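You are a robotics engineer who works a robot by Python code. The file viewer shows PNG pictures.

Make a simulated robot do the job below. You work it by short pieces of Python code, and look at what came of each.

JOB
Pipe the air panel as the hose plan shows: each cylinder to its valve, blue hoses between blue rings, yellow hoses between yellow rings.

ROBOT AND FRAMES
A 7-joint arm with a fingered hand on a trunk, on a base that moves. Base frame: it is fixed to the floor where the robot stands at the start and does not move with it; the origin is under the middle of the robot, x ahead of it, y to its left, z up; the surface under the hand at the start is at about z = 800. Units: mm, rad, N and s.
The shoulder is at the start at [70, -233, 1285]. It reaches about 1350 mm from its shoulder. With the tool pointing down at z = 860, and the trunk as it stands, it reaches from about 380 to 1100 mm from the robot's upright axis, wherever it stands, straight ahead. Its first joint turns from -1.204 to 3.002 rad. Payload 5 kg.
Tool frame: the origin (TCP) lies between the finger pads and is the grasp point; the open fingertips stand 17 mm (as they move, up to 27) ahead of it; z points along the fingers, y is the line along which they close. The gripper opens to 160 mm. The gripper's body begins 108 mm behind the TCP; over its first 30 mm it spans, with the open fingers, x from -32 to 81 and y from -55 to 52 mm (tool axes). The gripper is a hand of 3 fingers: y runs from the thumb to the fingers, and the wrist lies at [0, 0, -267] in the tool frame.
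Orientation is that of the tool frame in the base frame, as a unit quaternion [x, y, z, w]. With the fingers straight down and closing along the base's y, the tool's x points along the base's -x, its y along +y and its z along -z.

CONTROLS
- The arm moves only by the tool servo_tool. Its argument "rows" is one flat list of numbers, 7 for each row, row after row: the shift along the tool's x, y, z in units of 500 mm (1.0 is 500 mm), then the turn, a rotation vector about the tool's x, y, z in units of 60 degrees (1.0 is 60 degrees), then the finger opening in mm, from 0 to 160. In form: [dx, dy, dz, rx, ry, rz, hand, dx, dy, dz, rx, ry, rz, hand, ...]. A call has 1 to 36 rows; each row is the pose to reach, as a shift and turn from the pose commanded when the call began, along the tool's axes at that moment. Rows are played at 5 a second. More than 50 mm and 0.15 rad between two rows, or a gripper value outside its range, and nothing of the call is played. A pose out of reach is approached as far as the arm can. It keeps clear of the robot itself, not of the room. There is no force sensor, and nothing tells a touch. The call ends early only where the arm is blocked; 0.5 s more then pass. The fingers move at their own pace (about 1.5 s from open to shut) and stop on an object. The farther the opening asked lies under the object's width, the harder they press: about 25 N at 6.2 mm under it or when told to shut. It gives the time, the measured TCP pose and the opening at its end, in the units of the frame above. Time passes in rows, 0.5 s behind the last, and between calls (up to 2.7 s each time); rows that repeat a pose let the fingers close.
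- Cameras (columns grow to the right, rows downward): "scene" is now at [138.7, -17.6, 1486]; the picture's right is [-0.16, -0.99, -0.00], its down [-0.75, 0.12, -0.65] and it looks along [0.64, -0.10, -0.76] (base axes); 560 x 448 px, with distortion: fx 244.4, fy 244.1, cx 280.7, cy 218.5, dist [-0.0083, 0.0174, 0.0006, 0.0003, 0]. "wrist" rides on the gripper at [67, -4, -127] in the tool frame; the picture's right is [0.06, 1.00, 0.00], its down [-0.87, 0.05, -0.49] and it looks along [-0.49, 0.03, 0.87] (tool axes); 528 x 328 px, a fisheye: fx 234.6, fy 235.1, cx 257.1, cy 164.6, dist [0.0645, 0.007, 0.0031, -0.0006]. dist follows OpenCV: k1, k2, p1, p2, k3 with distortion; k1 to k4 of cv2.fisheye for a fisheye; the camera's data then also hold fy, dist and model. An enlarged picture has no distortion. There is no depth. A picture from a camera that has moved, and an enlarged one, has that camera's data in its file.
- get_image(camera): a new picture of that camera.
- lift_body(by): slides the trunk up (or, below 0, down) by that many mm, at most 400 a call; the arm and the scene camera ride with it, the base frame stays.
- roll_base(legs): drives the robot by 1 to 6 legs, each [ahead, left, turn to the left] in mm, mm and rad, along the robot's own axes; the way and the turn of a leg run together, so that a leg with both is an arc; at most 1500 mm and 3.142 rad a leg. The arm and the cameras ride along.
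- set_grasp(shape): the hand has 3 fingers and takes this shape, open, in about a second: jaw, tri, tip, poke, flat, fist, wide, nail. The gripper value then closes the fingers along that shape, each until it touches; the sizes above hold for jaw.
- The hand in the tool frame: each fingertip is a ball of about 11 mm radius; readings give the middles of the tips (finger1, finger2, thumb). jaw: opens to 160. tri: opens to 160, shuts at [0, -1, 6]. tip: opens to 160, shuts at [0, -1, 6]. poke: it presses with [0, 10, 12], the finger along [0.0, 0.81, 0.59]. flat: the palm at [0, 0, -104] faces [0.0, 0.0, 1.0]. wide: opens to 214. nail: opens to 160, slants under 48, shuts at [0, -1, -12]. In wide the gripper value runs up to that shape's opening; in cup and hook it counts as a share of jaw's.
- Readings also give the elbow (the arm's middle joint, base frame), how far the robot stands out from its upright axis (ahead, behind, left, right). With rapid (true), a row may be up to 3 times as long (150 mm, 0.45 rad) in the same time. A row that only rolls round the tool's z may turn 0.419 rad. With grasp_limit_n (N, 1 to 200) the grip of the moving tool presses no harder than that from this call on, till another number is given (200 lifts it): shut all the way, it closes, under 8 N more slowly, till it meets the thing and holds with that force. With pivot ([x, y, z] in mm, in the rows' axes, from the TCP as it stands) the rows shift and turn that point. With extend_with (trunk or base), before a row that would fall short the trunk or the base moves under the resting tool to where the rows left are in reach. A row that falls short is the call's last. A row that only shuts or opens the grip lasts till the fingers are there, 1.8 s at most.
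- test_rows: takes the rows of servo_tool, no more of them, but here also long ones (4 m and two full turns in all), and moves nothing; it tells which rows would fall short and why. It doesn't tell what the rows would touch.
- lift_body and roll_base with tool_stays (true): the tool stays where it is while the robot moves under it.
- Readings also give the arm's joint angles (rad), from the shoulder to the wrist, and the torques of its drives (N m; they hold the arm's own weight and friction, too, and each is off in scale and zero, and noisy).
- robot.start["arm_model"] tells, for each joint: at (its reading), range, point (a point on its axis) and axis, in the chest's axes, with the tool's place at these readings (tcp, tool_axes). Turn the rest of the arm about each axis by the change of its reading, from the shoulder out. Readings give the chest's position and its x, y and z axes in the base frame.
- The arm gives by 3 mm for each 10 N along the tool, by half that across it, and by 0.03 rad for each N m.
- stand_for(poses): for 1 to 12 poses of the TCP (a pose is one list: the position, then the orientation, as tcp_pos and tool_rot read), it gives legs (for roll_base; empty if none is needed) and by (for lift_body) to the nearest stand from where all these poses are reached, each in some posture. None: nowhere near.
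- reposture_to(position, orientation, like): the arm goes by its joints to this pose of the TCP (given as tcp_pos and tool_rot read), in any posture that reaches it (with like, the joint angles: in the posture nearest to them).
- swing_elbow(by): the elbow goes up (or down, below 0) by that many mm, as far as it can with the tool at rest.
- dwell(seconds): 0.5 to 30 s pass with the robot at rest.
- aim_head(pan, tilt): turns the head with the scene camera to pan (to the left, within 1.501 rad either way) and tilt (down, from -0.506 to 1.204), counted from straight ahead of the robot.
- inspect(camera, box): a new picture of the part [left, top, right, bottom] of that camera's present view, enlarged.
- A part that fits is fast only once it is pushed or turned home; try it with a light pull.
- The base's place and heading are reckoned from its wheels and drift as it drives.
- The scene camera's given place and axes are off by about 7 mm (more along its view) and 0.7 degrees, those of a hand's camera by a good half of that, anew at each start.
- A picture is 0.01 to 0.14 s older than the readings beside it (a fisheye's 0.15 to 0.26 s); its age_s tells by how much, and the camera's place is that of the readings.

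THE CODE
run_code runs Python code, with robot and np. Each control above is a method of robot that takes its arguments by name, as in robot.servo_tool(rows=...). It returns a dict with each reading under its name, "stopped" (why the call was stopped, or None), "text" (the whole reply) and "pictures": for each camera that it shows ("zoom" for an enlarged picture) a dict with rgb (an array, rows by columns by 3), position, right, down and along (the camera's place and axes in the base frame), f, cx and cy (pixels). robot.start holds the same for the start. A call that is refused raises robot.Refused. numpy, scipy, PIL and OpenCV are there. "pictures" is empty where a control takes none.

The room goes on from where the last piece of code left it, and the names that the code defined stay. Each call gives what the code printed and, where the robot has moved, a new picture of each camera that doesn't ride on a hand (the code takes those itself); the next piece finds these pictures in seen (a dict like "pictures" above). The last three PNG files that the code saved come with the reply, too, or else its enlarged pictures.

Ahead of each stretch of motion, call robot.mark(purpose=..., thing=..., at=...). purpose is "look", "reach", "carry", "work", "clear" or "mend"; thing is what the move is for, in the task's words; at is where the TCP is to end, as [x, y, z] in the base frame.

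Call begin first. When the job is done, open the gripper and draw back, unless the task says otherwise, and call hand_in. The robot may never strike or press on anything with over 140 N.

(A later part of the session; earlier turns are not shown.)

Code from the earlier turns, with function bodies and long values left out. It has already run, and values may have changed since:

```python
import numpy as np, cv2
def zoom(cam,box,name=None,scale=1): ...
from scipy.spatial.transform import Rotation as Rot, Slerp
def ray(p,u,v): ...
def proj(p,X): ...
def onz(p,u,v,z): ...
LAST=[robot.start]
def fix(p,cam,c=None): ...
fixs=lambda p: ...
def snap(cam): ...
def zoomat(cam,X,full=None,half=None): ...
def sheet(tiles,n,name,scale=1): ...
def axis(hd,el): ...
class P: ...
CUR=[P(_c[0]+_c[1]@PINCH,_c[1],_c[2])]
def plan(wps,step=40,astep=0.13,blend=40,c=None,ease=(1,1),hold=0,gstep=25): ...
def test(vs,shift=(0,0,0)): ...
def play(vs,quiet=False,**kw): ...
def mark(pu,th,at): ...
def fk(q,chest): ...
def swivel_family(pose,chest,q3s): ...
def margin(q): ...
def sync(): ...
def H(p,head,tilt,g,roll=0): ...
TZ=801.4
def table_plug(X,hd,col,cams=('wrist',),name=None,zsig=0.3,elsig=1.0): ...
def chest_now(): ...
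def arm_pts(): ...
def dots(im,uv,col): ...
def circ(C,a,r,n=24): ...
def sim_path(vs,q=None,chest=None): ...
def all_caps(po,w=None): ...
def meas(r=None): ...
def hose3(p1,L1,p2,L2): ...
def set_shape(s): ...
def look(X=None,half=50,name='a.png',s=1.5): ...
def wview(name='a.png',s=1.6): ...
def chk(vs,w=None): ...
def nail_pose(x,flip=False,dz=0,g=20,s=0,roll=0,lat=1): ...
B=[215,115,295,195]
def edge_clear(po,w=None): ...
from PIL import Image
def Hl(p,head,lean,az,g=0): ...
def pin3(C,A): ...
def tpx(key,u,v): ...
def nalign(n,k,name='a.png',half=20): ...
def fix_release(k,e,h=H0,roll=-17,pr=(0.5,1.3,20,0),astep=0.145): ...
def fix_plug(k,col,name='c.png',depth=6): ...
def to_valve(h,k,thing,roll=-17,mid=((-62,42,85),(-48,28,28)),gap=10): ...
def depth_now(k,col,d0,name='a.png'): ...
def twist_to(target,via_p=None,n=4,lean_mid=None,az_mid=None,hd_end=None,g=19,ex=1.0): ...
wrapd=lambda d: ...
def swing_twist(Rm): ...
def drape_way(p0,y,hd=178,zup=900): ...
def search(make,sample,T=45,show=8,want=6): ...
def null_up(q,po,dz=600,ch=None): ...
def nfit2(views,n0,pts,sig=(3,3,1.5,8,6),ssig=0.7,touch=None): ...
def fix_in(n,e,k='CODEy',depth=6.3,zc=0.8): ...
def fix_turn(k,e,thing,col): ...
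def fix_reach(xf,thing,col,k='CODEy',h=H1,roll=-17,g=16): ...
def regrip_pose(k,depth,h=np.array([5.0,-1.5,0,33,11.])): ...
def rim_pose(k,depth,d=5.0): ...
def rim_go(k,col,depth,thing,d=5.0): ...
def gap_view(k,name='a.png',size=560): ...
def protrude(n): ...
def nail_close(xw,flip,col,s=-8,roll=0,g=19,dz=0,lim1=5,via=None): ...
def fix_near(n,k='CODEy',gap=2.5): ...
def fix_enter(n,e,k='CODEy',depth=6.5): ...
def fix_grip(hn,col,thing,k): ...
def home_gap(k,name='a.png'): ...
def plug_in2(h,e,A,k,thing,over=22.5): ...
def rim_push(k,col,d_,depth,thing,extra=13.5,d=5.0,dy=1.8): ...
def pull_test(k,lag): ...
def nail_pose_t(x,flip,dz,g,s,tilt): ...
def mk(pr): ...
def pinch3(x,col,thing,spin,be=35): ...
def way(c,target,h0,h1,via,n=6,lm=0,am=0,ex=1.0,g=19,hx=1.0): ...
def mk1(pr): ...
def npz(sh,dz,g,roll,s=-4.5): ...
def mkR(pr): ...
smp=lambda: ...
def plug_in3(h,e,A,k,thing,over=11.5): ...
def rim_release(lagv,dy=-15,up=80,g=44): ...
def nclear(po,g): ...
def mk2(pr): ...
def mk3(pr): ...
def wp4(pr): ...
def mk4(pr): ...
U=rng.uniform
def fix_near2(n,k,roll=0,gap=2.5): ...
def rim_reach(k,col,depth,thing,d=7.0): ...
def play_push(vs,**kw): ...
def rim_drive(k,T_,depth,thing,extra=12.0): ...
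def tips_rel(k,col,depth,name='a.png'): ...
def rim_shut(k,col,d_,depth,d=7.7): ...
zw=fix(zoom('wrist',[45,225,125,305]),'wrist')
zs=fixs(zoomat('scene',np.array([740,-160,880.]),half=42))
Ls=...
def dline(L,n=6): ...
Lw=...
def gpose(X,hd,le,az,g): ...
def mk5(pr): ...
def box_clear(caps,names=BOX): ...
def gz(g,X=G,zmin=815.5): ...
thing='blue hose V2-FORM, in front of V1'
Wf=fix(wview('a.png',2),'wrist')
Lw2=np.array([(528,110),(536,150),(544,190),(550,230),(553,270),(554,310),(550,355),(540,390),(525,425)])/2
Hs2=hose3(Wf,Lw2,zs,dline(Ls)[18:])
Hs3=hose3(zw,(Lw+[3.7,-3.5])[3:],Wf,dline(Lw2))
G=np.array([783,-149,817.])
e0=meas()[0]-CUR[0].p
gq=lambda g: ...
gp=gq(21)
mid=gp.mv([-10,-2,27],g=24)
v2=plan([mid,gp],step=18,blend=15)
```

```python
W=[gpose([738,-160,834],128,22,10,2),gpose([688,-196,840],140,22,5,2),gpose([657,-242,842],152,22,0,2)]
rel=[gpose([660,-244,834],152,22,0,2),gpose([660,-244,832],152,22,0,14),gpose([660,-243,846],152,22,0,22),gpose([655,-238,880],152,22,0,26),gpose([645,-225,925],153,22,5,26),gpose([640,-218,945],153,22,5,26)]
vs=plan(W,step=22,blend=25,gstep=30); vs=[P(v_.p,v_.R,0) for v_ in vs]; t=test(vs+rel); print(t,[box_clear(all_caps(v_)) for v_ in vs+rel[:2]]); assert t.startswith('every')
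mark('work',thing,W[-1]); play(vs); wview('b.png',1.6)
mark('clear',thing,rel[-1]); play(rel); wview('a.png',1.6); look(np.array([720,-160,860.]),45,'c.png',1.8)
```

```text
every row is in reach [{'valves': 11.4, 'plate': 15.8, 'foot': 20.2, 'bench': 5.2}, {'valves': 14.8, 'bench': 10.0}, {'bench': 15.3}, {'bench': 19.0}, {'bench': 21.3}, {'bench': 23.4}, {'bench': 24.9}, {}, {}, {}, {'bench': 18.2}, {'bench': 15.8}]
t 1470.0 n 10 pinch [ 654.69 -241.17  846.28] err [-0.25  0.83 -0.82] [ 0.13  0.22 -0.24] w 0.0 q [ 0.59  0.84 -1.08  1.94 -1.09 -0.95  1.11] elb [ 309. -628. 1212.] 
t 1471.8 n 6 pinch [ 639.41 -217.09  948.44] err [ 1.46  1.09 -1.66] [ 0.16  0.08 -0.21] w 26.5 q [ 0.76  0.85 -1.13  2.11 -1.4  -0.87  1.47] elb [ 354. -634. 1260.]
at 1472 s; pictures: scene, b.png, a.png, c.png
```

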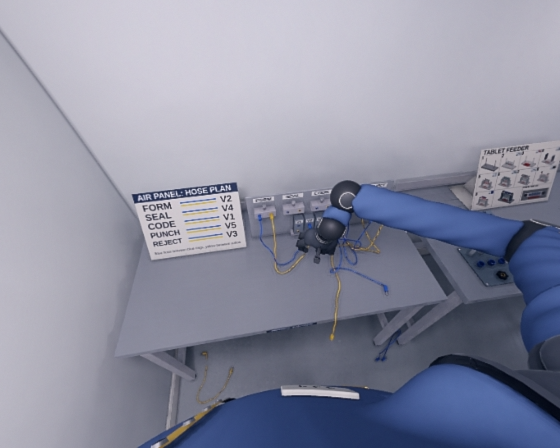

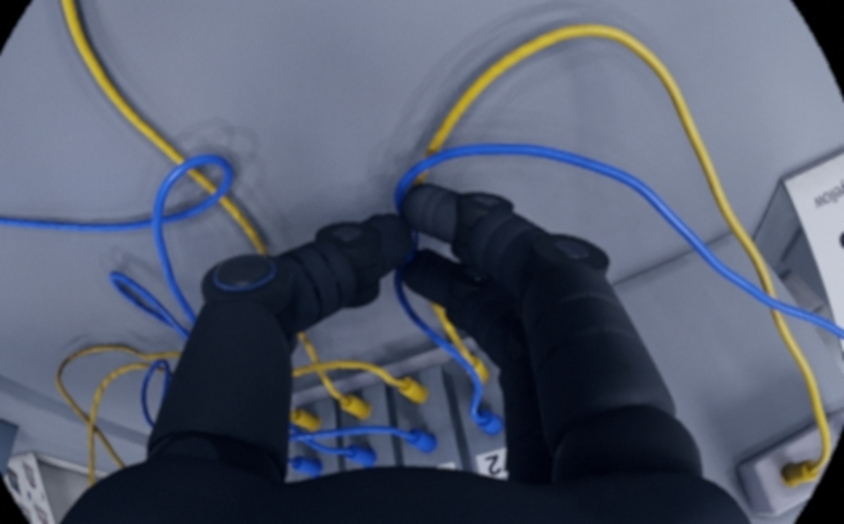

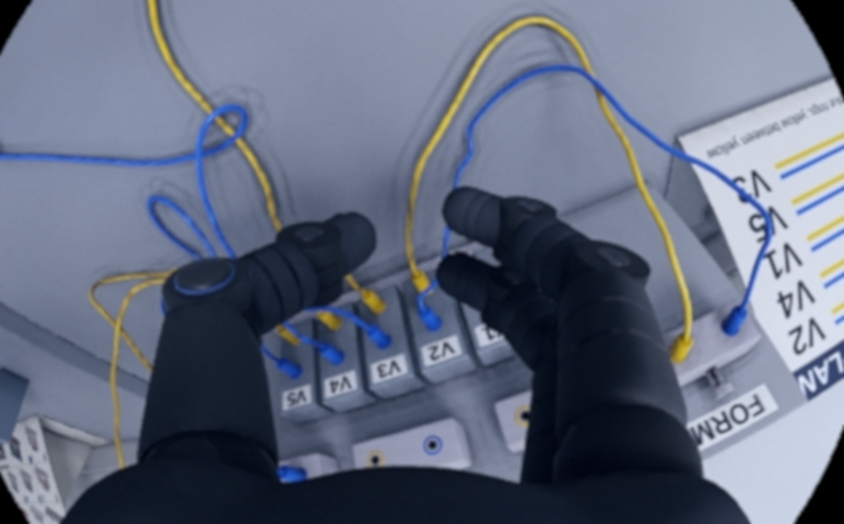

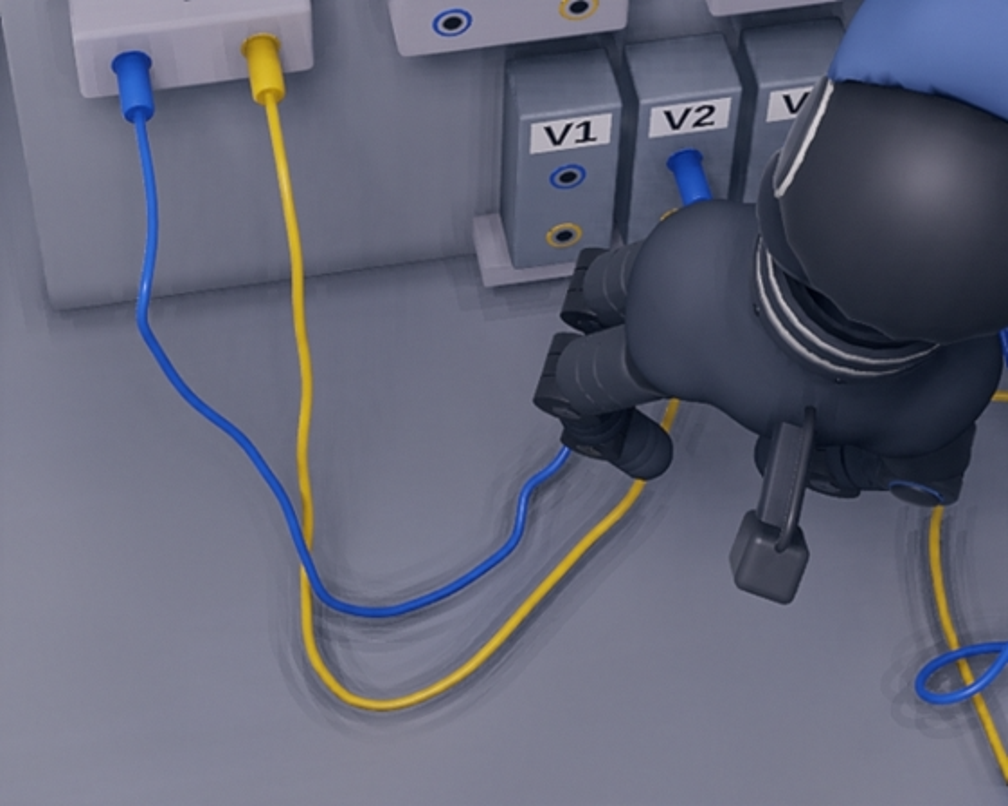

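```python
print({k_:v_ for k_,v_ in LAST[0].items() if k_ not in('pictures','text')})
z=fixs(zoomat('scene',np.array([450,330,0.]),half=50)); Image.fromarray((255*(z['rgb']/255.)**0.8).astype(np.uint8)).resize((1120,896),Image.BICUBIC).save('a.png'); ZF=z
```

```text
{'stopped': None, 't': 1471.8, 'tcp_pos': [638.4, -218.8, 947.2], 'tool_rot': [0.23, 0.954, 0.061, 0.18], 'gripper_width': 26.5, 'shape': 'jaw', 'fingertips': [[15.0, 22.7, 5.7], [-15.0, 23.4, 5.8], [-0.1, -24.7, 5.0]], 'joint angles': [0.759, 0.848, -1.127, 2.114, -1.395, -0.867, 1.47], 'joint torques': [28.12, 7.88, 17.51, 7.01, 0.05, -0.37, -0.12], 'elbow': [353.5, -633.5, 1259.7], "joints allow a turn about the tool's z of": [1.571, -4.538], 'trunk travel left (down, up)': [-929.0, 11.0], 'robot x, y, heading': [-2.1, -0.1, 0.003], 'stands out': [683.0, 280.0, 280.0, 730.0], 'chest position': [5.6, -6.0, 1538.8], 'chest axes': [[1.0, -0.0003, -0.0037], [0.0003, 1.0, 0.0041], [0.0037, -0.0041, 1.0]], 'head pan, tilt': [-0.155, 0.857]}
at 1472 s; pictures: a.png
```

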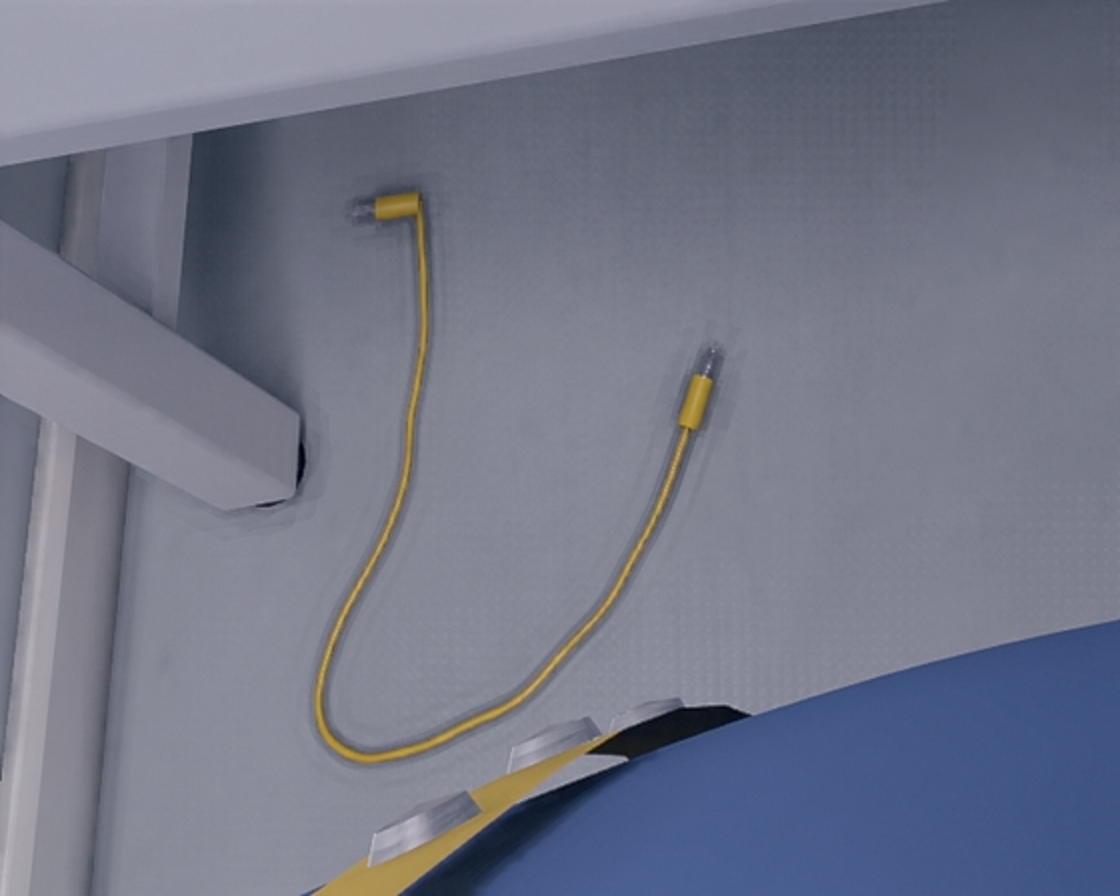

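```python
pc=onz(ZF,696/2,402/2,6); pt_=onz(ZF,712/2,347/2,6); pr_=onz(ZF,689/2,429/2,6); hdY=np.degrees(np.arctan2(*(pt_-pr_)[[1,0]])); print(pc,hdY,onz(ZF,365/2,760/2,2),onz(ZF,297/2,497/2,10),onz(ZF,298/2,413/2,10))
xY=np.r_[pc,hdY,0]; pkY=nail_pose(xY,True,dz=1-TZ,g=19,s=-7.5)
def arm_clear(pts):
    """upper arm and forearm against the bench top with its rail, and the left leg"""
    best=1e9
    for a,b,r in((pts[1],pts[3],65),(pts[3],pts[4],60),(pts[4],pts[6],50)):
        q=a+(b-a)*np.linspace(0,1,16)[:,None]
        for lo,hi in(([415,-710,765],[1000,540,802]),([430,-700,700],[1000,530,802]),([425,455,0],[480,515,800]),([425,-700,0],[480,-640,800])):
            best=min(best,(np.linalg.norm(np.maximum(0,np.maximum(np.array(lo)-q,q-np.array(hi))),axis=1)-r).min())
    return best
c0,C0=chest_now()
for dz in(-450,-550,-650,-750):
    ch=(c0+[0,0,dz],np.eye(3)); print('trunk',dz)
    for q,o,e in swivel_family(pkY,ch,np.arange(0.9,-2.6,-0.3)):
        if o and margin(q)>-0.05: print('  ',q,np.round(e),'margin %.2f'%margin(q),'bench %.0f'%arm_clear(fk(q,ch)[2]))
print(robot.stand_for(poses=[list(map(float,np.r_[pkY.tcp,Rot.from_matrix(pkY.R).as_quat()]))])['text'])
Image.fromarray(zs['rgb']).save('a.png')
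```

```text
[458.69 255.87   6.  ] -20.355992001024887 [329.66 427.66   2.  ] [449.22 466.79  10.  ] [488.43 468.7   10.  ]
trunk -450
   [ 0.04 -0.43 -0.3   0.75  0.6  -0.83 -1.33] [128.   5. 585.] margin -0.02 bench 184
   [ 0.1  -0.32 -0.6   0.75  0.36 -0.98 -0.88] [153. -41. 569.] margin 0.08 bench 176
   [ 0.18 -0.23 -0.9   0.75 -0.01 -1.04 -0.28] [192. -80. 563.] margin 0.17 bench 145
   [ 0.29 -0.17 -1.2   0.75 -0.38 -0.97  0.3 ] [ 240. -107.  569.] margin 0.23 bench 138
   [ 0.4  -0.15 -1.5   0.75 -0.6  -0.82  0.75] [ 290. -118.  586.] margin 0.26 bench 109
   [ 0.52 -0.15 -1.8   0.75 -0.7  -0.63  1.08] [ 338. -114.  611.] margin 0.25 bench 59
   [ 0.63 -0.2  -2.1   0.75 -0.71 -0.43  1.36] [379. -94. 642.] margin 0.20 bench 12
   [ 0.73 -0.27 -2.4   0.75 -0.66 -0.22  1.62] [407. -60. 675.] margin 0.13 bench -31
trunk -550
   [-0.03 -0.29 -0.6   1.12  0.69 -1.17 -1.26] [ 86. -57. 457.] margin 0.11 bench 197
   [ 0.1  -0.15 -0.9   1.12  0.02 -1.3  -0.32] [ 152. -126.  444.] margin 0.26 bench 147
   [ 0.26 -0.05 -1.2   1.12 -0.66 -1.19  0.6 ] [ 232. -173.  455.] margin 0.35 bench 145
   [ 0.44 -0.01 -1.5   1.12 -0.87 -0.98  1.06] [ 314. -192.  485.] margin 0.39 bench 133
   [ 0.62 -0.03 -1.8   1.12 -0.9  -0.75  1.34] [ 390. -185.  530.] margin 0.37 bench 65
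   [ 0.79 -0.09 -2.1   1.12 -0.84 -0.52  1.58] [ 453. -151.  587.] margin 0.31 bench -2
   [ 0.94 -0.21 -2.4   1.12 -0.73 -0.3   1.82] [494. -92. 649.] margin 0.17 bench -59
trunk -650
trunk -750
   [-0.16 -0.34 -0.6   1.58 -1.4  -1.95  0.75] [ 19. -28. 270.] margin 0.06 bench 136
   [ 0.06 -0.11 -0.9   1.58 -0.08 -1.7  -0.23] [ 131. -148.  238.] margin 0.30 bench 141
   [ 0.31  0.04 -1.2   1.58  1.3  -1.89 -1.32] [ 257. -223.  260.] margin 0.12 bench 224
   [ 0.57  0.1  -1.5   1.58 -1.5  -0.99  1.76] [ 376. -253.  319.] margin -0.04 bench 188
   [ 0.82  0.07 -1.8   1.58 -1.28 -0.74  1.83] [ 479. -242.  404.] margin 0.19 bench 117
   [ 1.08 -0.03 -2.1   1.58 -1.06 -0.49  1.96] [ 556. -188.  510.] margin 0.37 bench 38
   [ 1.32 -0.22 -2.4   1.58 -0.8  -0.25  2.16] [589. -89. 629.] margin 0.17 bench -43
legs: []
by: -700.0
at 1472 s; pictures: scene, a.png
```

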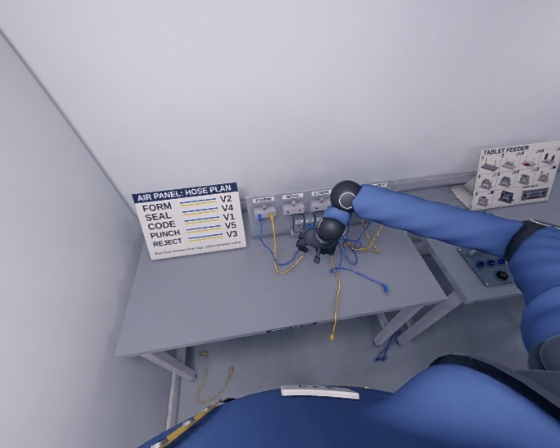

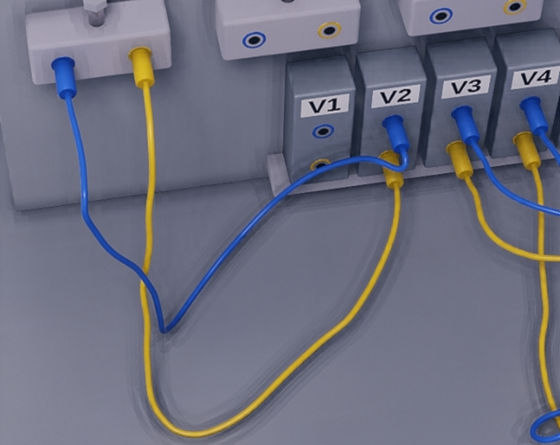

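```python
P1=H([305,300,540],160,0,19)
def wp6(pr):
    l1,a1,l2,a2,x2=pr
    return [Hl([520,-20,945],156,l1,a1,19),Hl([x2,190,890],160,l2,a2,19),Hl([x2-25,270,740],160,l2*0.4,a2,19),P1]
def mk6(pr): return [plan(wp6(pr),c=P(CUR[0].p,CUR[0].R,160),astep=0.14,step=48,blend=70)]
ok=search(mk6,lambda:[U(5,30),U(0,60),U(0,20),U(20,90),U(325,350)],T=30,want=4)
ch=chest_now()
for po in(H([320,270,740],160,0,19),P1):
    print(po.p)
    for q,o,e in swivel_family(po,ch,np.arange(0.3,-2.6,-0.3)):
        if o and margin(q)>-0.05:
            pts=fk(q,ch)[2]; print('  ',q,np.round(e),'bench now %.0f'%arm_clear(pts),'while sinking %.0f'%min(arm_clear(pts-[0,0,d]) for d in range(0,460,50)))
if ok:
    vs=mk6(ok[0])[0]; print([(np.round(s[1][3]),round(arm_clear(s[1]))) for s in sim_path(vs)[::3]])
Image.fromarray(zs['rgb']).save('a.png')
```

```text
(99, (99, ''), [21], array([ 18.83,  23.37,  13.15,  35.68, 336.7 ]))
(99, (99, ''), [21], array([  5.06,  41.18,  17.31,  80.11, 346.87]))
(99, (99, ''), [21], array([  9.9 ,  58.89,  11.03,  32.99, 327.28]))
(99, (99, ''), [21], array([  6.77,  38.22,  12.57,  75.07, 341.47]))
4 tried
[320. 270. 740.]
[305. 300. 540.]
   [-0.26 -0.34 -0.6   1.19  0.85 -0.98 -1.43] [ -35.  -25. 1028.] bench now 54 while sinking 54
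   [-0.11 -0.19 -0.9   1.19  0.6  -1.21 -0.9 ] [  33. -102.  994.] bench now 31 while sinking 31
   [ 0.07 -0.08 -1.2   1.19 -0.13 -1.29  0.1 ] [ 122. -153.  985.] bench now 72 while sinking 72
   [ 0.26 -0.04 -1.5   1.19 -0.7  -1.16  0.93] [ 218. -175. 1000.] bench now 69 while sinking 64
   [ 0.46 -0.05 -1.8   1.19 -0.86 -0.95  1.36] [ 310. -167. 1035.] bench now 53 while sinking 40
   [ 0.65 -0.13 -2.1   1.19 -0.86 -0.71  1.66] [ 388. -130. 1087.] bench now 44 while sinking -38
   [ 0.82 -0.26 -2.4   1.19 -0.78 -0.48  1.92] [ 441.  -64. 1152.] bench now 42 while sinking -65
[(array([ 361., -628., 1261.]), 295), (array([ 446., -570., 1288.]), 294), (array([ 539., -446., 1311.]), 287), (array([ 586., -273., 1318.]), 268), (array([ 549., -158., 1253.]), 230), (array([ 411., -165., 1097.]), 126), (array([ 302., -158., 1032.]), 41)]
at 1472 s; pictures: scene, a.png
```

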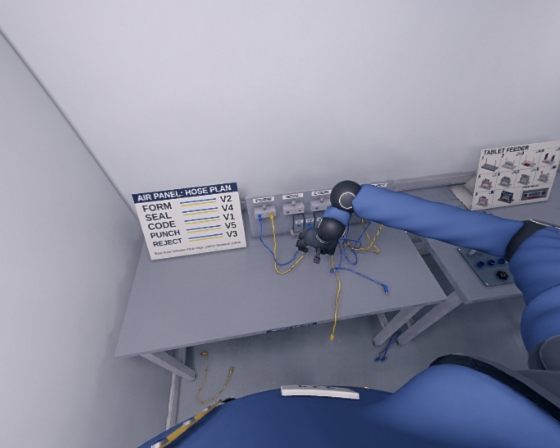

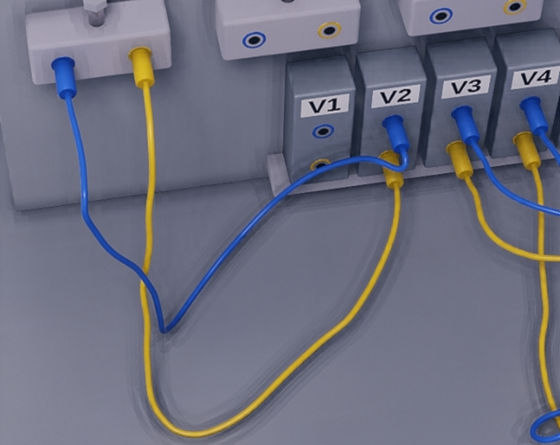

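```python
vs=mk6([15,35,13,45,330])[0]; assert chk(vs,19)
print([round(edge_clear(v_,max(19,v_.g))) for v_ in vs])
thing='yellow hose V1-CODE'; mark('reach',thing,pkY); set_shape('nail'); play(vs,grasp_limit_n=18)
pts=arm_pts(); print(np.round(pts[[1,3,4]]),'now %.0f'%arm_clear(pts),'sinking %.0f'%min(arm_clear(pts-[0,0,d]) for d in range(0,460,25)))
wview('a.png',1.6)
```

```text
n 21 face 134 edge 59 wrist 20 q [ 0.43 -0.11 -1.62  1.09 -0.89 -1.    1.2 ] every row is in reach
[113, 114, 116, 117, 118, 118, 113, 105, 96, 89, 90, 83, 72, 59, 59, 59, 67, 65, 68, 79, 78]
t 1478.4 n 21 pinch [304.82 300.02 537.32] err [-0.18  0.02 -2.68] [ 0.19  0.11 -0.06] w 18.8 q [ 0.68 -0.23 -2.07  1.09 -0.92 -0.65  1.68] elb [ 396.  -71. 1109.] 
[[  71. -230. 1537.]
 [ 397.  -71. 1107.]
 [ 359.  287.  879.]] now 32 sinking -47
at 1478 s; pictures: scene, a.png
```

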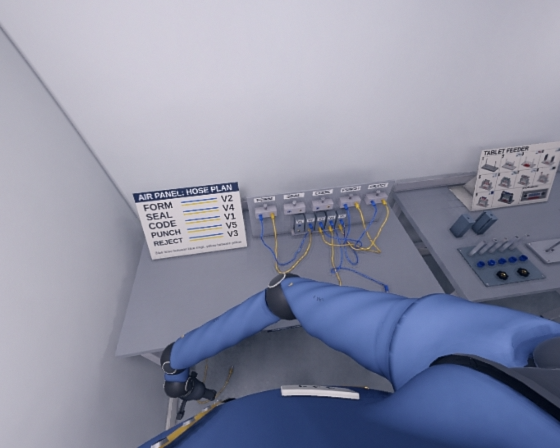

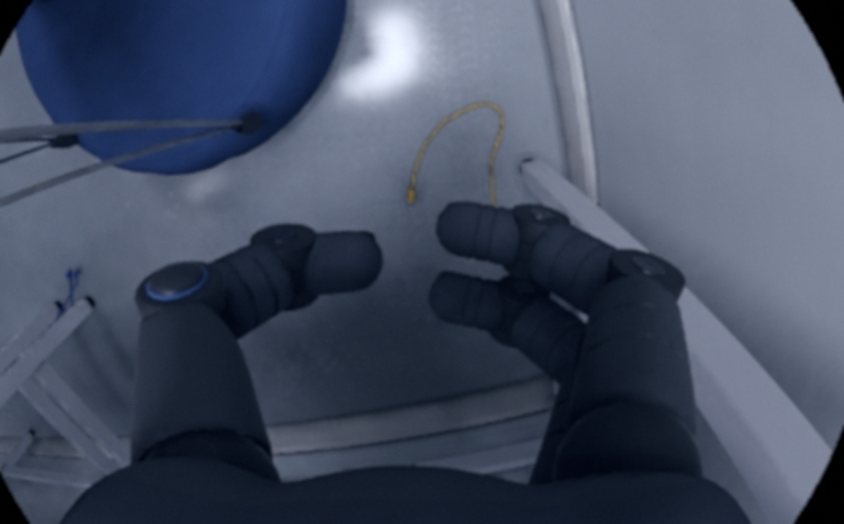

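```python
r=robot.swing_elbow(by=-100); LAST[0]=r; print(r['stopped'],r['elbow'],r['joint angles'],r['tcp_pos'])
pts=arm_pts(); print(np.round(pts[[1,3,4,5]]),'now %.0f'%arm_clear(pts),'sinking %.0f'%min(arm_clear(pts-[0,0,d]) for d in range(0,460,25)))
wview('a.png',1.6)
```

```text
None [247.4, -149.1, 1011.4] [0.319, -0.082, -1.45, 1.121, -0.777, -1.124, 0.951] [303.6, 299.9, 539.1]
[[  71. -232. 1539.]
 [ 251. -150. 1012.]
 [ 352.  229.  846.]
 [ 304.  299.  805.]] now 17 sinking 3
at 1480 s; pictures: scene, a.png
```

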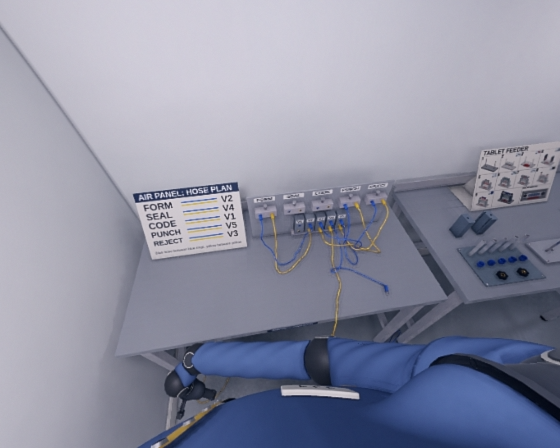

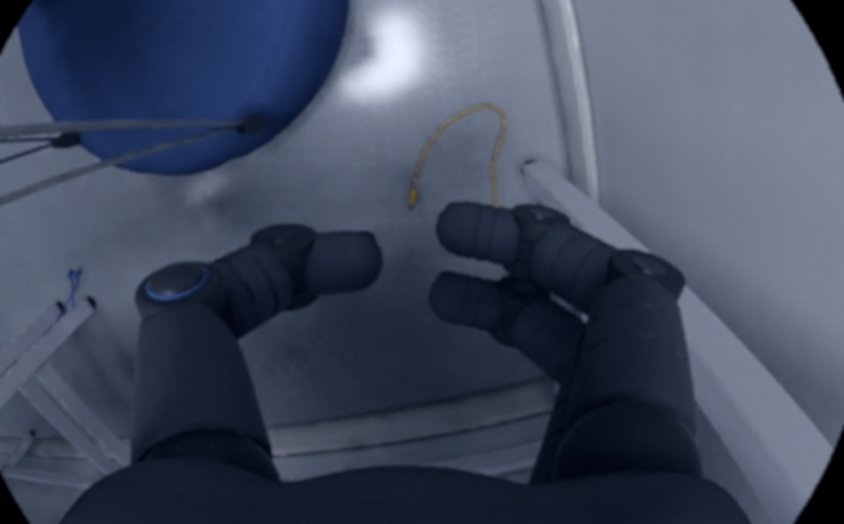

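```python
z=zoom('wrist',[0,20,200,160]); Image.fromarray((255*(z['rgb']/255.)**0.7).astype(np.uint8)).resize((z['rgb'].shape[1]*2,z['rgb'].shape[0]*2),Image.BICUBIC).save('a.png')
zs_=fixs(zoom('scene',[130,310,290,440])); im=np.ascontiguousarray(cv2.resize(zs_['rgb'],None,fx=2,fy=2))
for i in(3,4,5):
    u=proj(zs_,pts[i])*2; cv2.circle(im,(int(u[0]),int(u[1])),4,(255,0,0),-1)
    d=pts[i]-zs_['position']; dots(im,proj(zs_,circ(pts[i],d/np.linalg.norm(d),50,40))*2,(255,255,0))
Image.fromarray(im).save('b.png'); W1=fix(snap('wrist'),'wrist')
for z_ in(500,400,300,200,100): print(z_,onz(W1,252/1.6,125/1.6,z_),onz(W1,65/1.6,140/1.6,z_))
```

```text
500 [237.96 240.01 500.  ] [196.68 122.77 500.  ]
400 [238.2  194.65 400.  ] [173.36  10.5  400.  ]
300 [238.43 149.3  300.  ] [ 150.03 -101.77  300.  ]
200 [238.67 103.94 200.  ] [ 126.71 -214.04  200.  ]
100 [238.91  58.59 100.  ] [ 103.39 -326.31  100.  ]
at 1480 s; pictures: a.png, b.png
```

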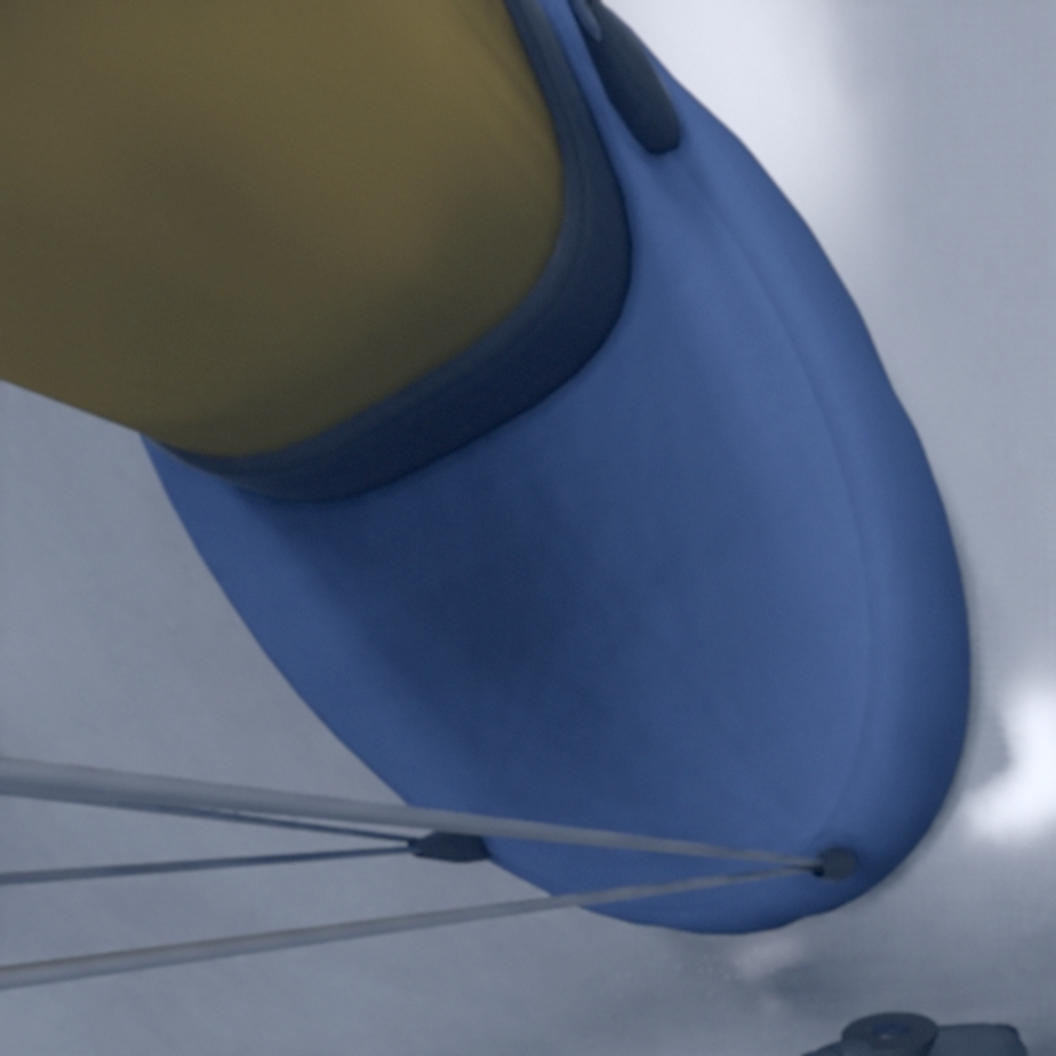

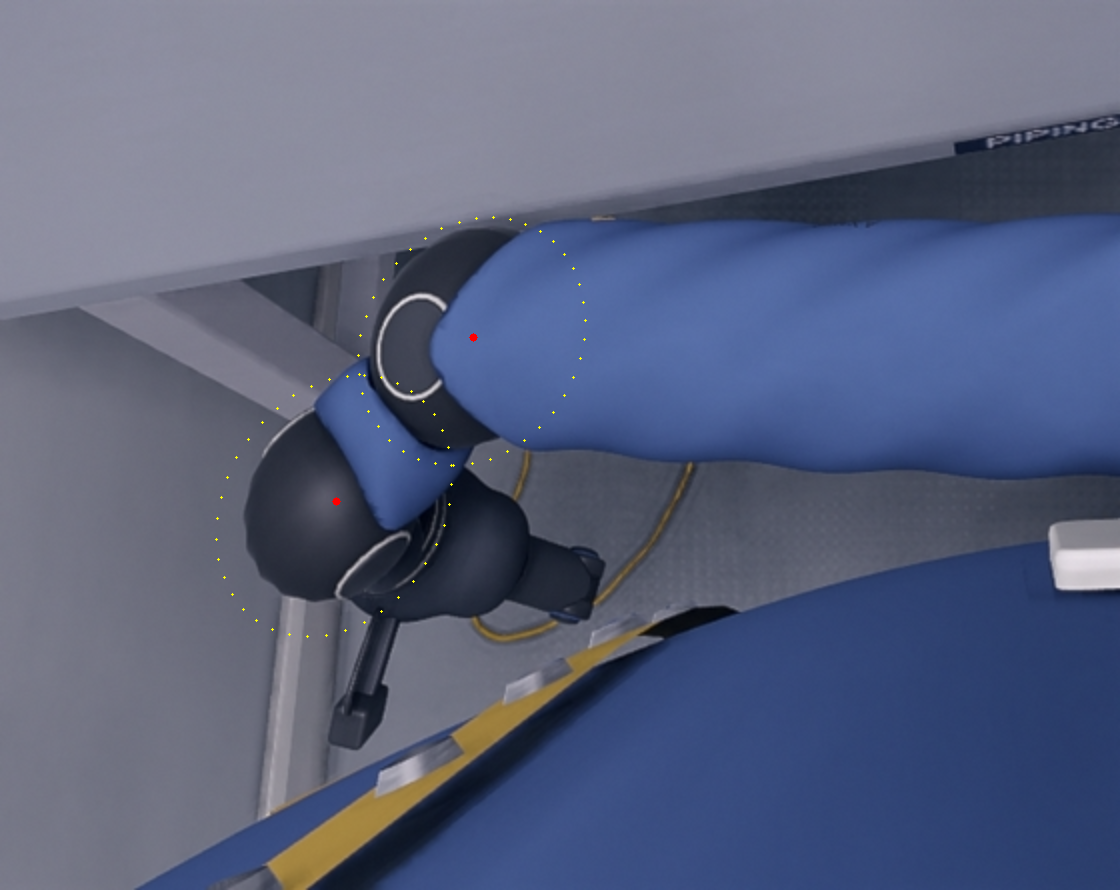

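```python
ZR1=fix(z,'wrist'); sync()
P2=H([272,332,540],160,0,19); vs=plan([P2],step=25,hold=1); t=test(vs); print(t); assert t.startswith('every'); play(vs)
pts=arm_pts(); print(np.round(pts[[1,3,4,5]]),'now %.0f'%arm_clear(pts),'sinking %.0f'%min(arm_clear(pts-[0,0,d]) for d in range(0,460,25)))
z=zoom('wrist',[0,30,200,190]); ZR2=fix(z,'wrist'); Image.fromarray((255*(z['rgb']/255.)**0.7).astype(np.uint8)).resize((z['rgb'].shape[1]*2,z['rgb'].shape[0]*2),Image.BICUBIC).save('a.png'); wview('b.png',2)
```

```text
would fall short: row 3, 4, 5 (row 3: the arm would meet the robot's body; short by 12.0 mm and 0.0 rad; the last pose is in reach with the trunk moved by -50.0 mm; with extend_with the robot looks for a place from which the rows are in reach)
Traceback (most recent call last):
  File "code500", line 2, in <module>
    P2=H([272,332,540],160,0,19); vs=plan([P2],step=25,hold=1); t=test(vs); print(t); assert t.startswith('every'); play(vs)
                                                                                             ~~~~~~~~~~~~^^^^^^^^^
AssertionError
at 1480 s; pictures: scene
```

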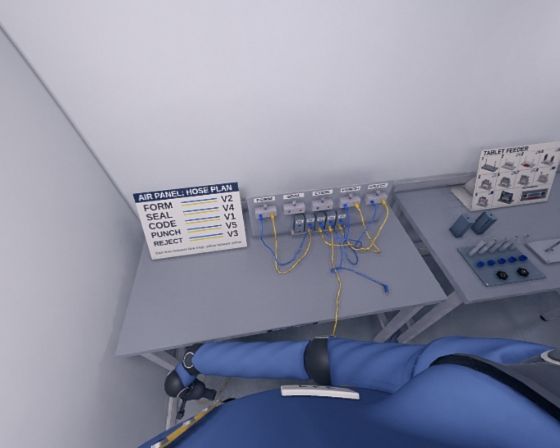

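```python
c=CUR[0]; print(c.p)
for d,le,az in(([-15,0,0],0,0),([-20,0,-30],0,0),([-25,-20,-30],0,0),([-25,-20,-60],0,0),([-25,-40,-50],0,0),([-20,20,0],0,0),([-25,0,-60],0,0),([-30,-30,-80],0,0)):
    po=Hl(c.p+d,160,le,az,19); vs=plan([po],step=25); t=test(vs); sp=sim_path(vs); pts=sp[-1][1]
    print(d,t[:110],np.round(pts[3]),np.round(pts[4]))
Image.fromarray(zs['rgb']).save('a.png')
```

```text
[304.58 298.82 538.59]
[-15, 0, 0] every row is in reach [ 243. -152. 1010.] [338. 229. 846.]
[-20, 0, -30] every row is in reach [ 245. -141. 1013.] [329. 230. 821.]
[-25, -20, -30] every row is in reach [ 244. -163. 1009.] [325. 210. 821.]
[-25, -20, -60] every row is in reach [ 246. -148. 1012.] [321. 211. 796.]
[-25, -40, -50] every row is in reach [ 246. -175. 1009.] [323. 191. 804.]
[-20, 20, 0] every row is in reach [ 241. -132. 1013.] [333. 249. 846.]
[-25, 0, -60] would fall short: row 4, 5 (row 4: the arm would meet the robot's body; short by 7.0 mm and 0.0 rad; the last  [ 244. -127. 1015.] [320. 231. 797.]
[-30, -30, -80] every row is in reach [ 244. -148. 1011.] [314. 202. 779.]
at 1480 s; pictures: scene, a.png
```

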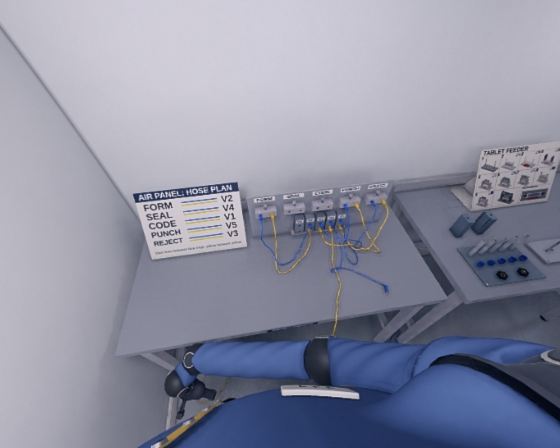

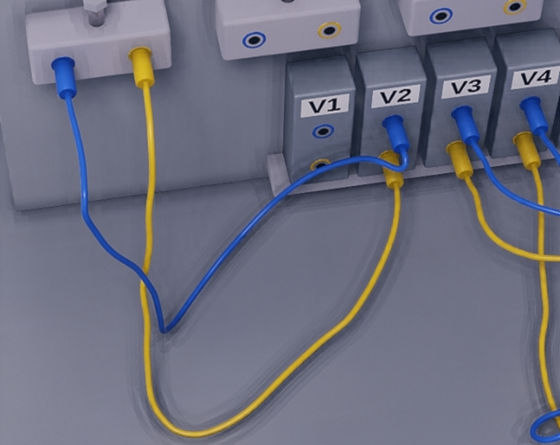

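```python
P2=Hl(c.p+[-18,0,-25],160,0,0,19); vs=plan([P2],step=25,hold=1); t=test(vs); print(t); assert t.startswith('every'); play(vs)
pts=arm_pts(); print(np.round(pts[[1,3,4,5]]),'now %.0f'%arm_clear(pts),'sinking %.0f'%min(arm_clear(pts-[0,0,d]) for d in range(0,460,25)))
z=zoom('wrist',[0,20,200,160]); ZR2=fix(z,'wrist'); Image.fromarray((255*(z['rgb']/255.)**0.7).astype(np.uint8)).resize((z['rgb'].shape[1]*2,z['rgb'].shape[0]*2),Image.BICUBIC).save('a.png'); wview('b.png',2)
```

```text
every row is in reach
t 1481.7 n 4 pinch [287.45 300.55 515.49] err [0.87 1.73 1.9 ] [ 0.05 -0.09 -0.12] w 18.8 q [ 0.27 -0.08 -1.45  1.08 -0.63 -1.12  0.81] elb [ 225. -149. 1005.] 
[[  69. -230. 1540.]
 [ 225. -147. 1006.]
 [ 323.  225.  823.]
 [ 286.  301.  782.]] now 34 sinking 32
at 1482 s; pictures: scene, a.png, b.png
```

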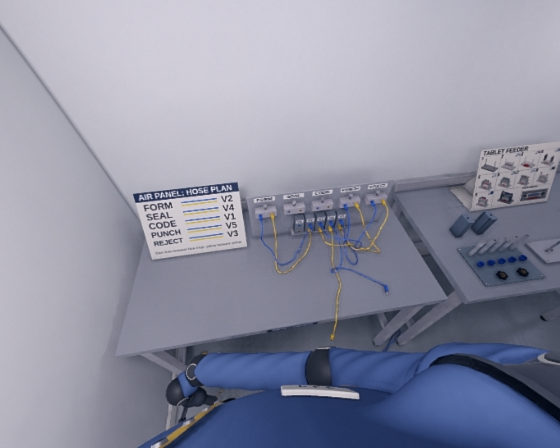

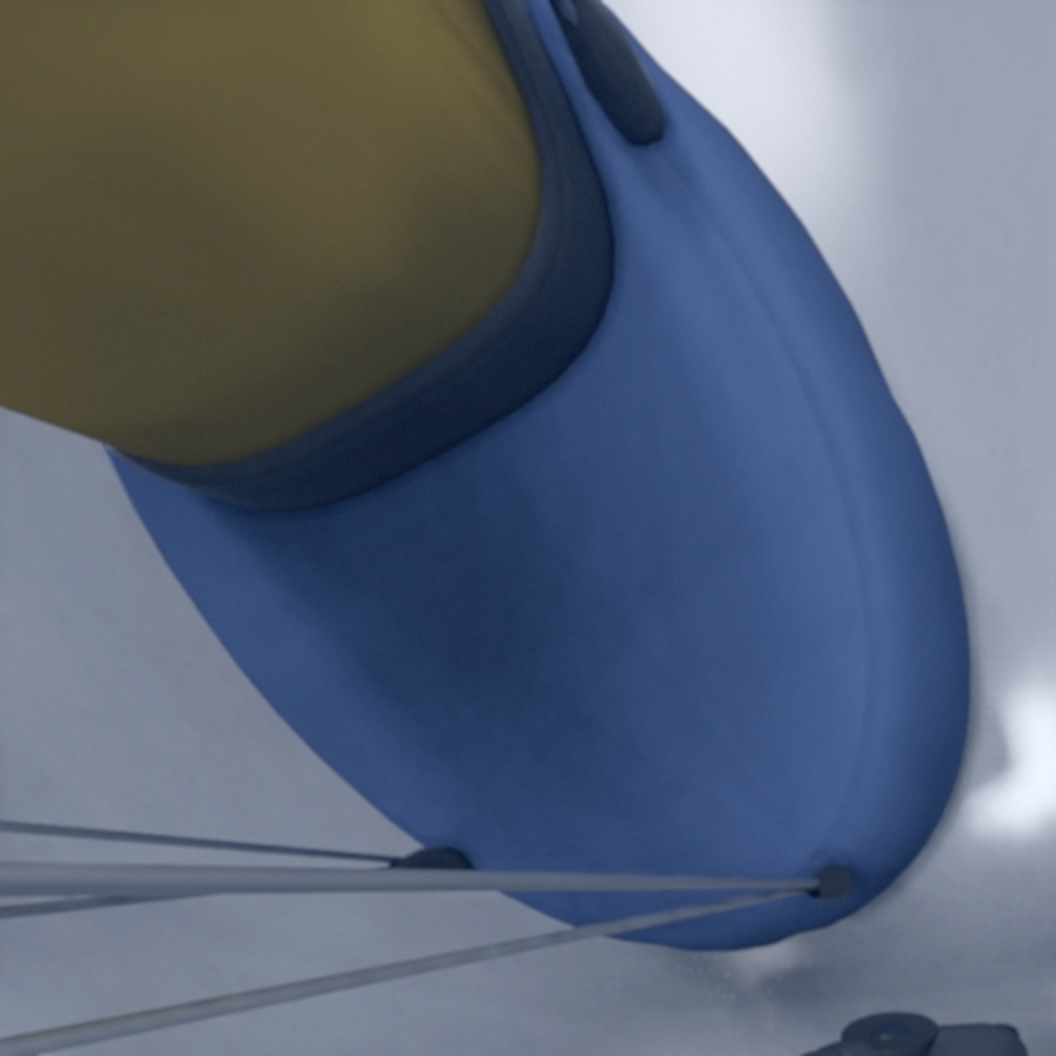

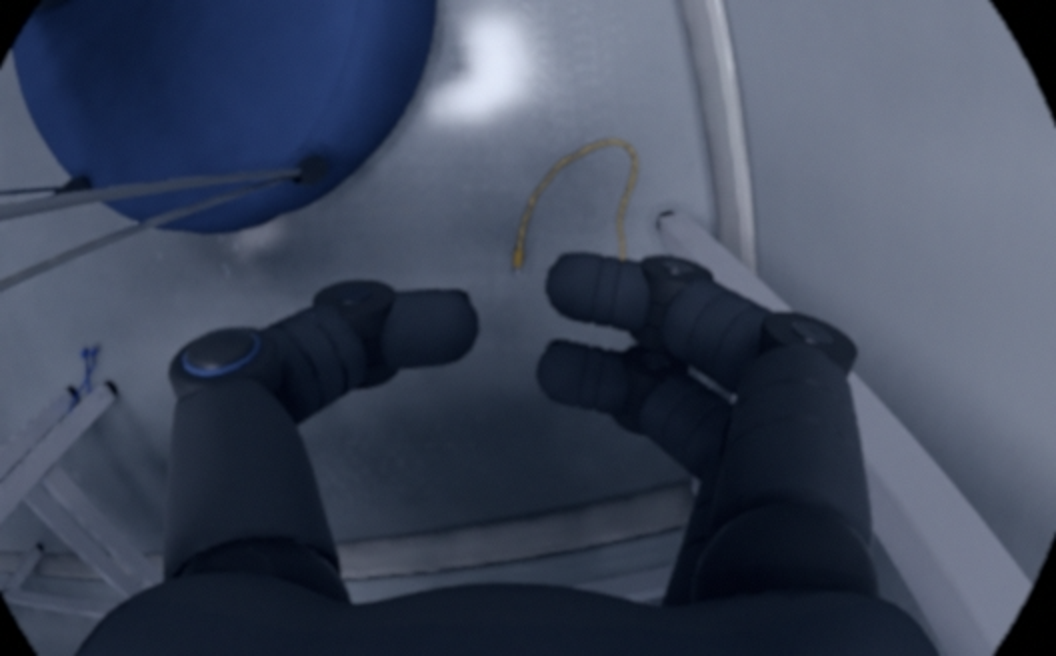

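```python
def plane(pic,a,b):
    o,d1=ray(pic,a[0]/2,a[1]/2); _,d2=ray(pic,b[0]/2,b[1]/2); n_=np.cross(d1,d2); return o,n_/np.linalg.norm(n_)
def rod(a1,b1,a2,b2):
    o,n_=plane(ZR1,a1,b1); out=[]
    for t_ in(0,0.5,1):
        q=np.array(a2)*(1-t_)+np.array(b2)*t_; o2,d=ray(ZR2,*q/2); out.append(np.round(o2+d*((o-o2)@n_)/(d@n_)))
    return out
print(rod((815,864),(0,775),(812,885),(0,877)))
print(rod((815,869),(0,977),(812,888),(0,1047)))
print(rod((412,840),(120,805),(392,860),(0,826)))
print(rod((412,850),(0,877),(200,893),(0,912)))
Image.fromarray(zs['rgb']).save('a.png')
```

```text
[array([232.,  65., 153.]), array([183.,  94., 470.]), array([172., 100., 540.])]
[array([236.,  38., 104.]), array([204.,   5., 428.]), array([195.,  -4., 520.])]
[array([ 100., -300.,  153.]), array([  74., -302.,  253.]), array([  57., -304.,  318.])]
[array([ 117., -246.,  309.]), array([ 113., -256.,  342.]), array([ 110., -264.,  369.])]
at 1482 s; pictures: a.png
```

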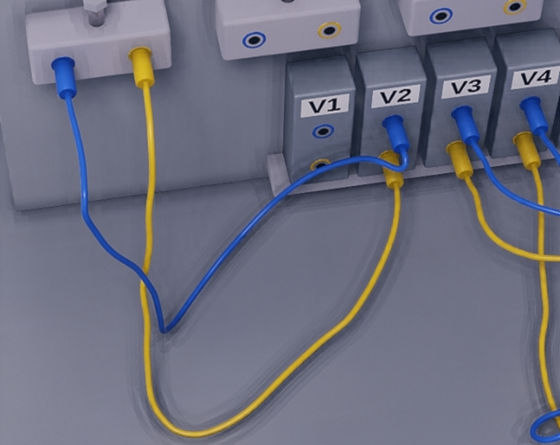

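```python
r=robot.lift_body(by=-400); LAST[0]=r; print(r['stopped'],r['tcp_pos'],r['trunk travel left (down, up)'],r['elbow']); sync()
hov=nail_pose(xY,True,dz=45-TZ,g=19,s=-7.5); vs=plan([hov.mv([-30,8,35]),hov],step=36,hold=1); print(test(vs+[pkY,pkY.mv([0,0,-3])]))
print([(np.round(s[1][3]),round(arm_clear(s[1]))) for s in sim_path(vs+[pkY])[::2]])
wview('a.png',1.6)
```

```text
None [284.5, 299.5, 115.5] [-529.0, 411.0] [225.7, -146.0, 606.7]
would fall short: row 6, 7, 8, 9, 10, 11 (row 6: the arm would meet the robot's body; short by 17.0 mm and 0.0 rad; the last pose is in reach with the trunk moved by -100.0 mm; with extend_with the robot looks for a place from which the rows are in reach)
[(array([ 230., -146.,  610.]), 152), (array([ 255., -141.,  619.]), 128), (array([ 282., -127.,  632.]), 97), (array([298., -95., 647.]), 77), (array([300., -87., 650.]), 74)]
at 1487 s; pictures: scene, a.png
```

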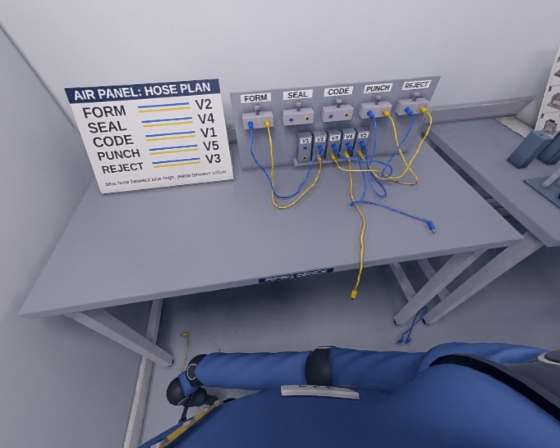

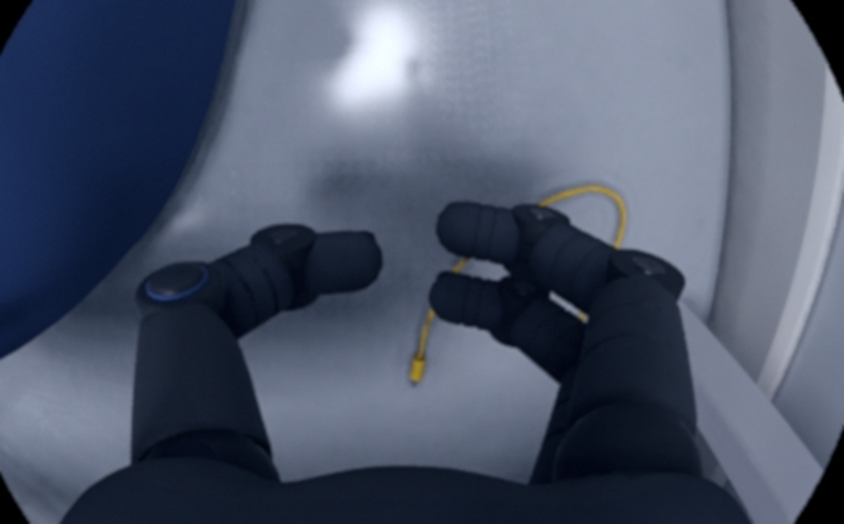

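```python
top=hov.mv([-6,2,112]); vs=plan([top],step=40); t=test(vs); print(t); assert t.startswith('every')
print([(np.round(s[1][3]),round(arm_clear(s[1]))) for s in sim_path(vs)[::2]])
play(vs); pts=arm_pts(); cl=min(arm_clear(pts-[0,0,d]) for d in(0,50,110)); print('clear',cl); assert cl>20
r=robot.lift_body(by=-110); LAST[0]=r; print(r['stopped'],r['tcp_pos'],r['trunk travel left (down, up)'],r['elbow']); sync()
print(test([hov,pkY,pkY.mv([0,0,-3])])); wview('a.png',1.6)
xw=table_plug(xY[:3],xY[3],'y',name='b.png')
```

```text
every row is in reach
[(array([ 229., -149.,  609.]), 152), (array([ 250., -156.,  615.]), 133), (array([ 275., -159.,  624.]), 102), (array([ 288., -159.,  629.]), 86)]
t 1488.9 n 7 pinch [446.41 261.82 155.86] err [ 0.4   0.4  -0.64] [ 0.18 -0.02  0.31] w 18.8 q [ 0.38 -0.07 -1.23  1.06 -0.83 -1.11  0.76] elb [ 289. -166.  624.] 
clear 88.73735848117562
None [444.6, 260.8, 45.2] [-419.0, 521.0] [287.9, -162.0, 517.4]
every row is in reach
plug [459.97 257.68   8.23 -23.19  -2.02] [52] 1.5
at 1491 s; pictures: scene, a.png, b.png
```

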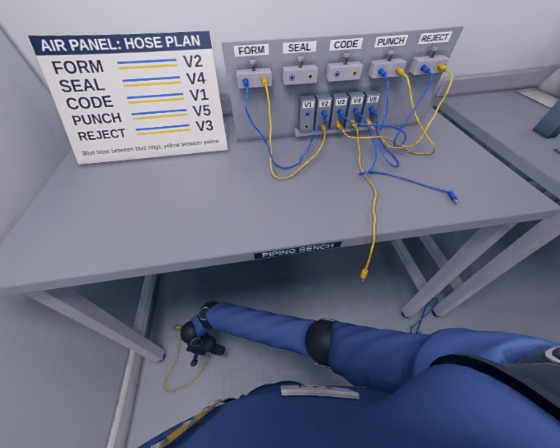

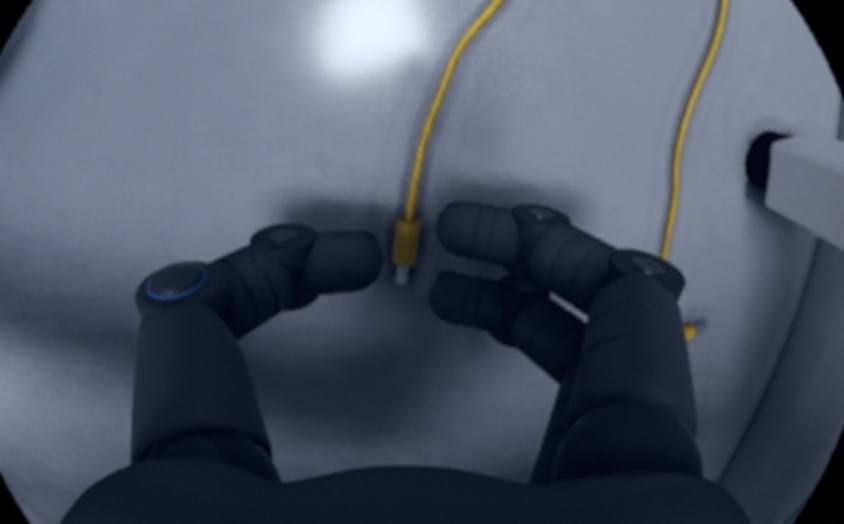

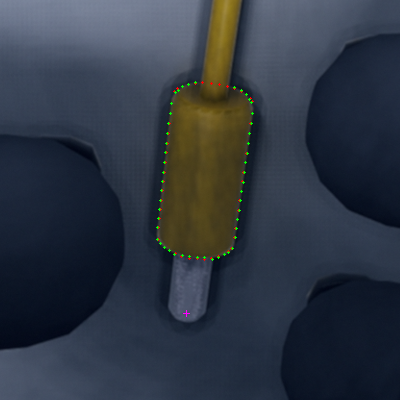

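```python
xl=table_plug(xw[:3],xw[3],'y',zsig=10)
xw[:3]+=axis(xw[3],0)*0.4
w0=nail_pose(xw,True,g=19,s=-7.5,dz=8.5-TZ); vs=plan([w0.mv([0,0,16]),w0],step=18,blend=8,hold=1); assert test(vs).startswith('every'); play(vs)
xl=table_plug(xw[:3],xw[3],'y',zsig=10,name='a.png'); p,Rm=meas(); print(p,Rm.T@(xl[:3]-p))
sheet([cv2.resize(zoom('wrist',B)['rgb'],(400,400))],1,'b.png')
```

```text
plug [459.2  257.95  10.12 -23.03  -5.23] [52] 1.38
t 1492.0 n 5 pinch [453.95 258.49   7.96] err [ 0.11 -2.91 -0.04] [-0.45 -0.07  0.13] w 18.8 q [ 0.39 -0.09 -1.26  0.94 -0.72 -1.04  0.73] elb [ 291. -145.  519.] 
plug [458.36 256.68   7.24 -23.34  -4.24] [53] 1.52
[453.95 258.49   7.96] [-4.77  0.07  0.74]
at 1492 s; pictures: scene, a.png, b.png
```

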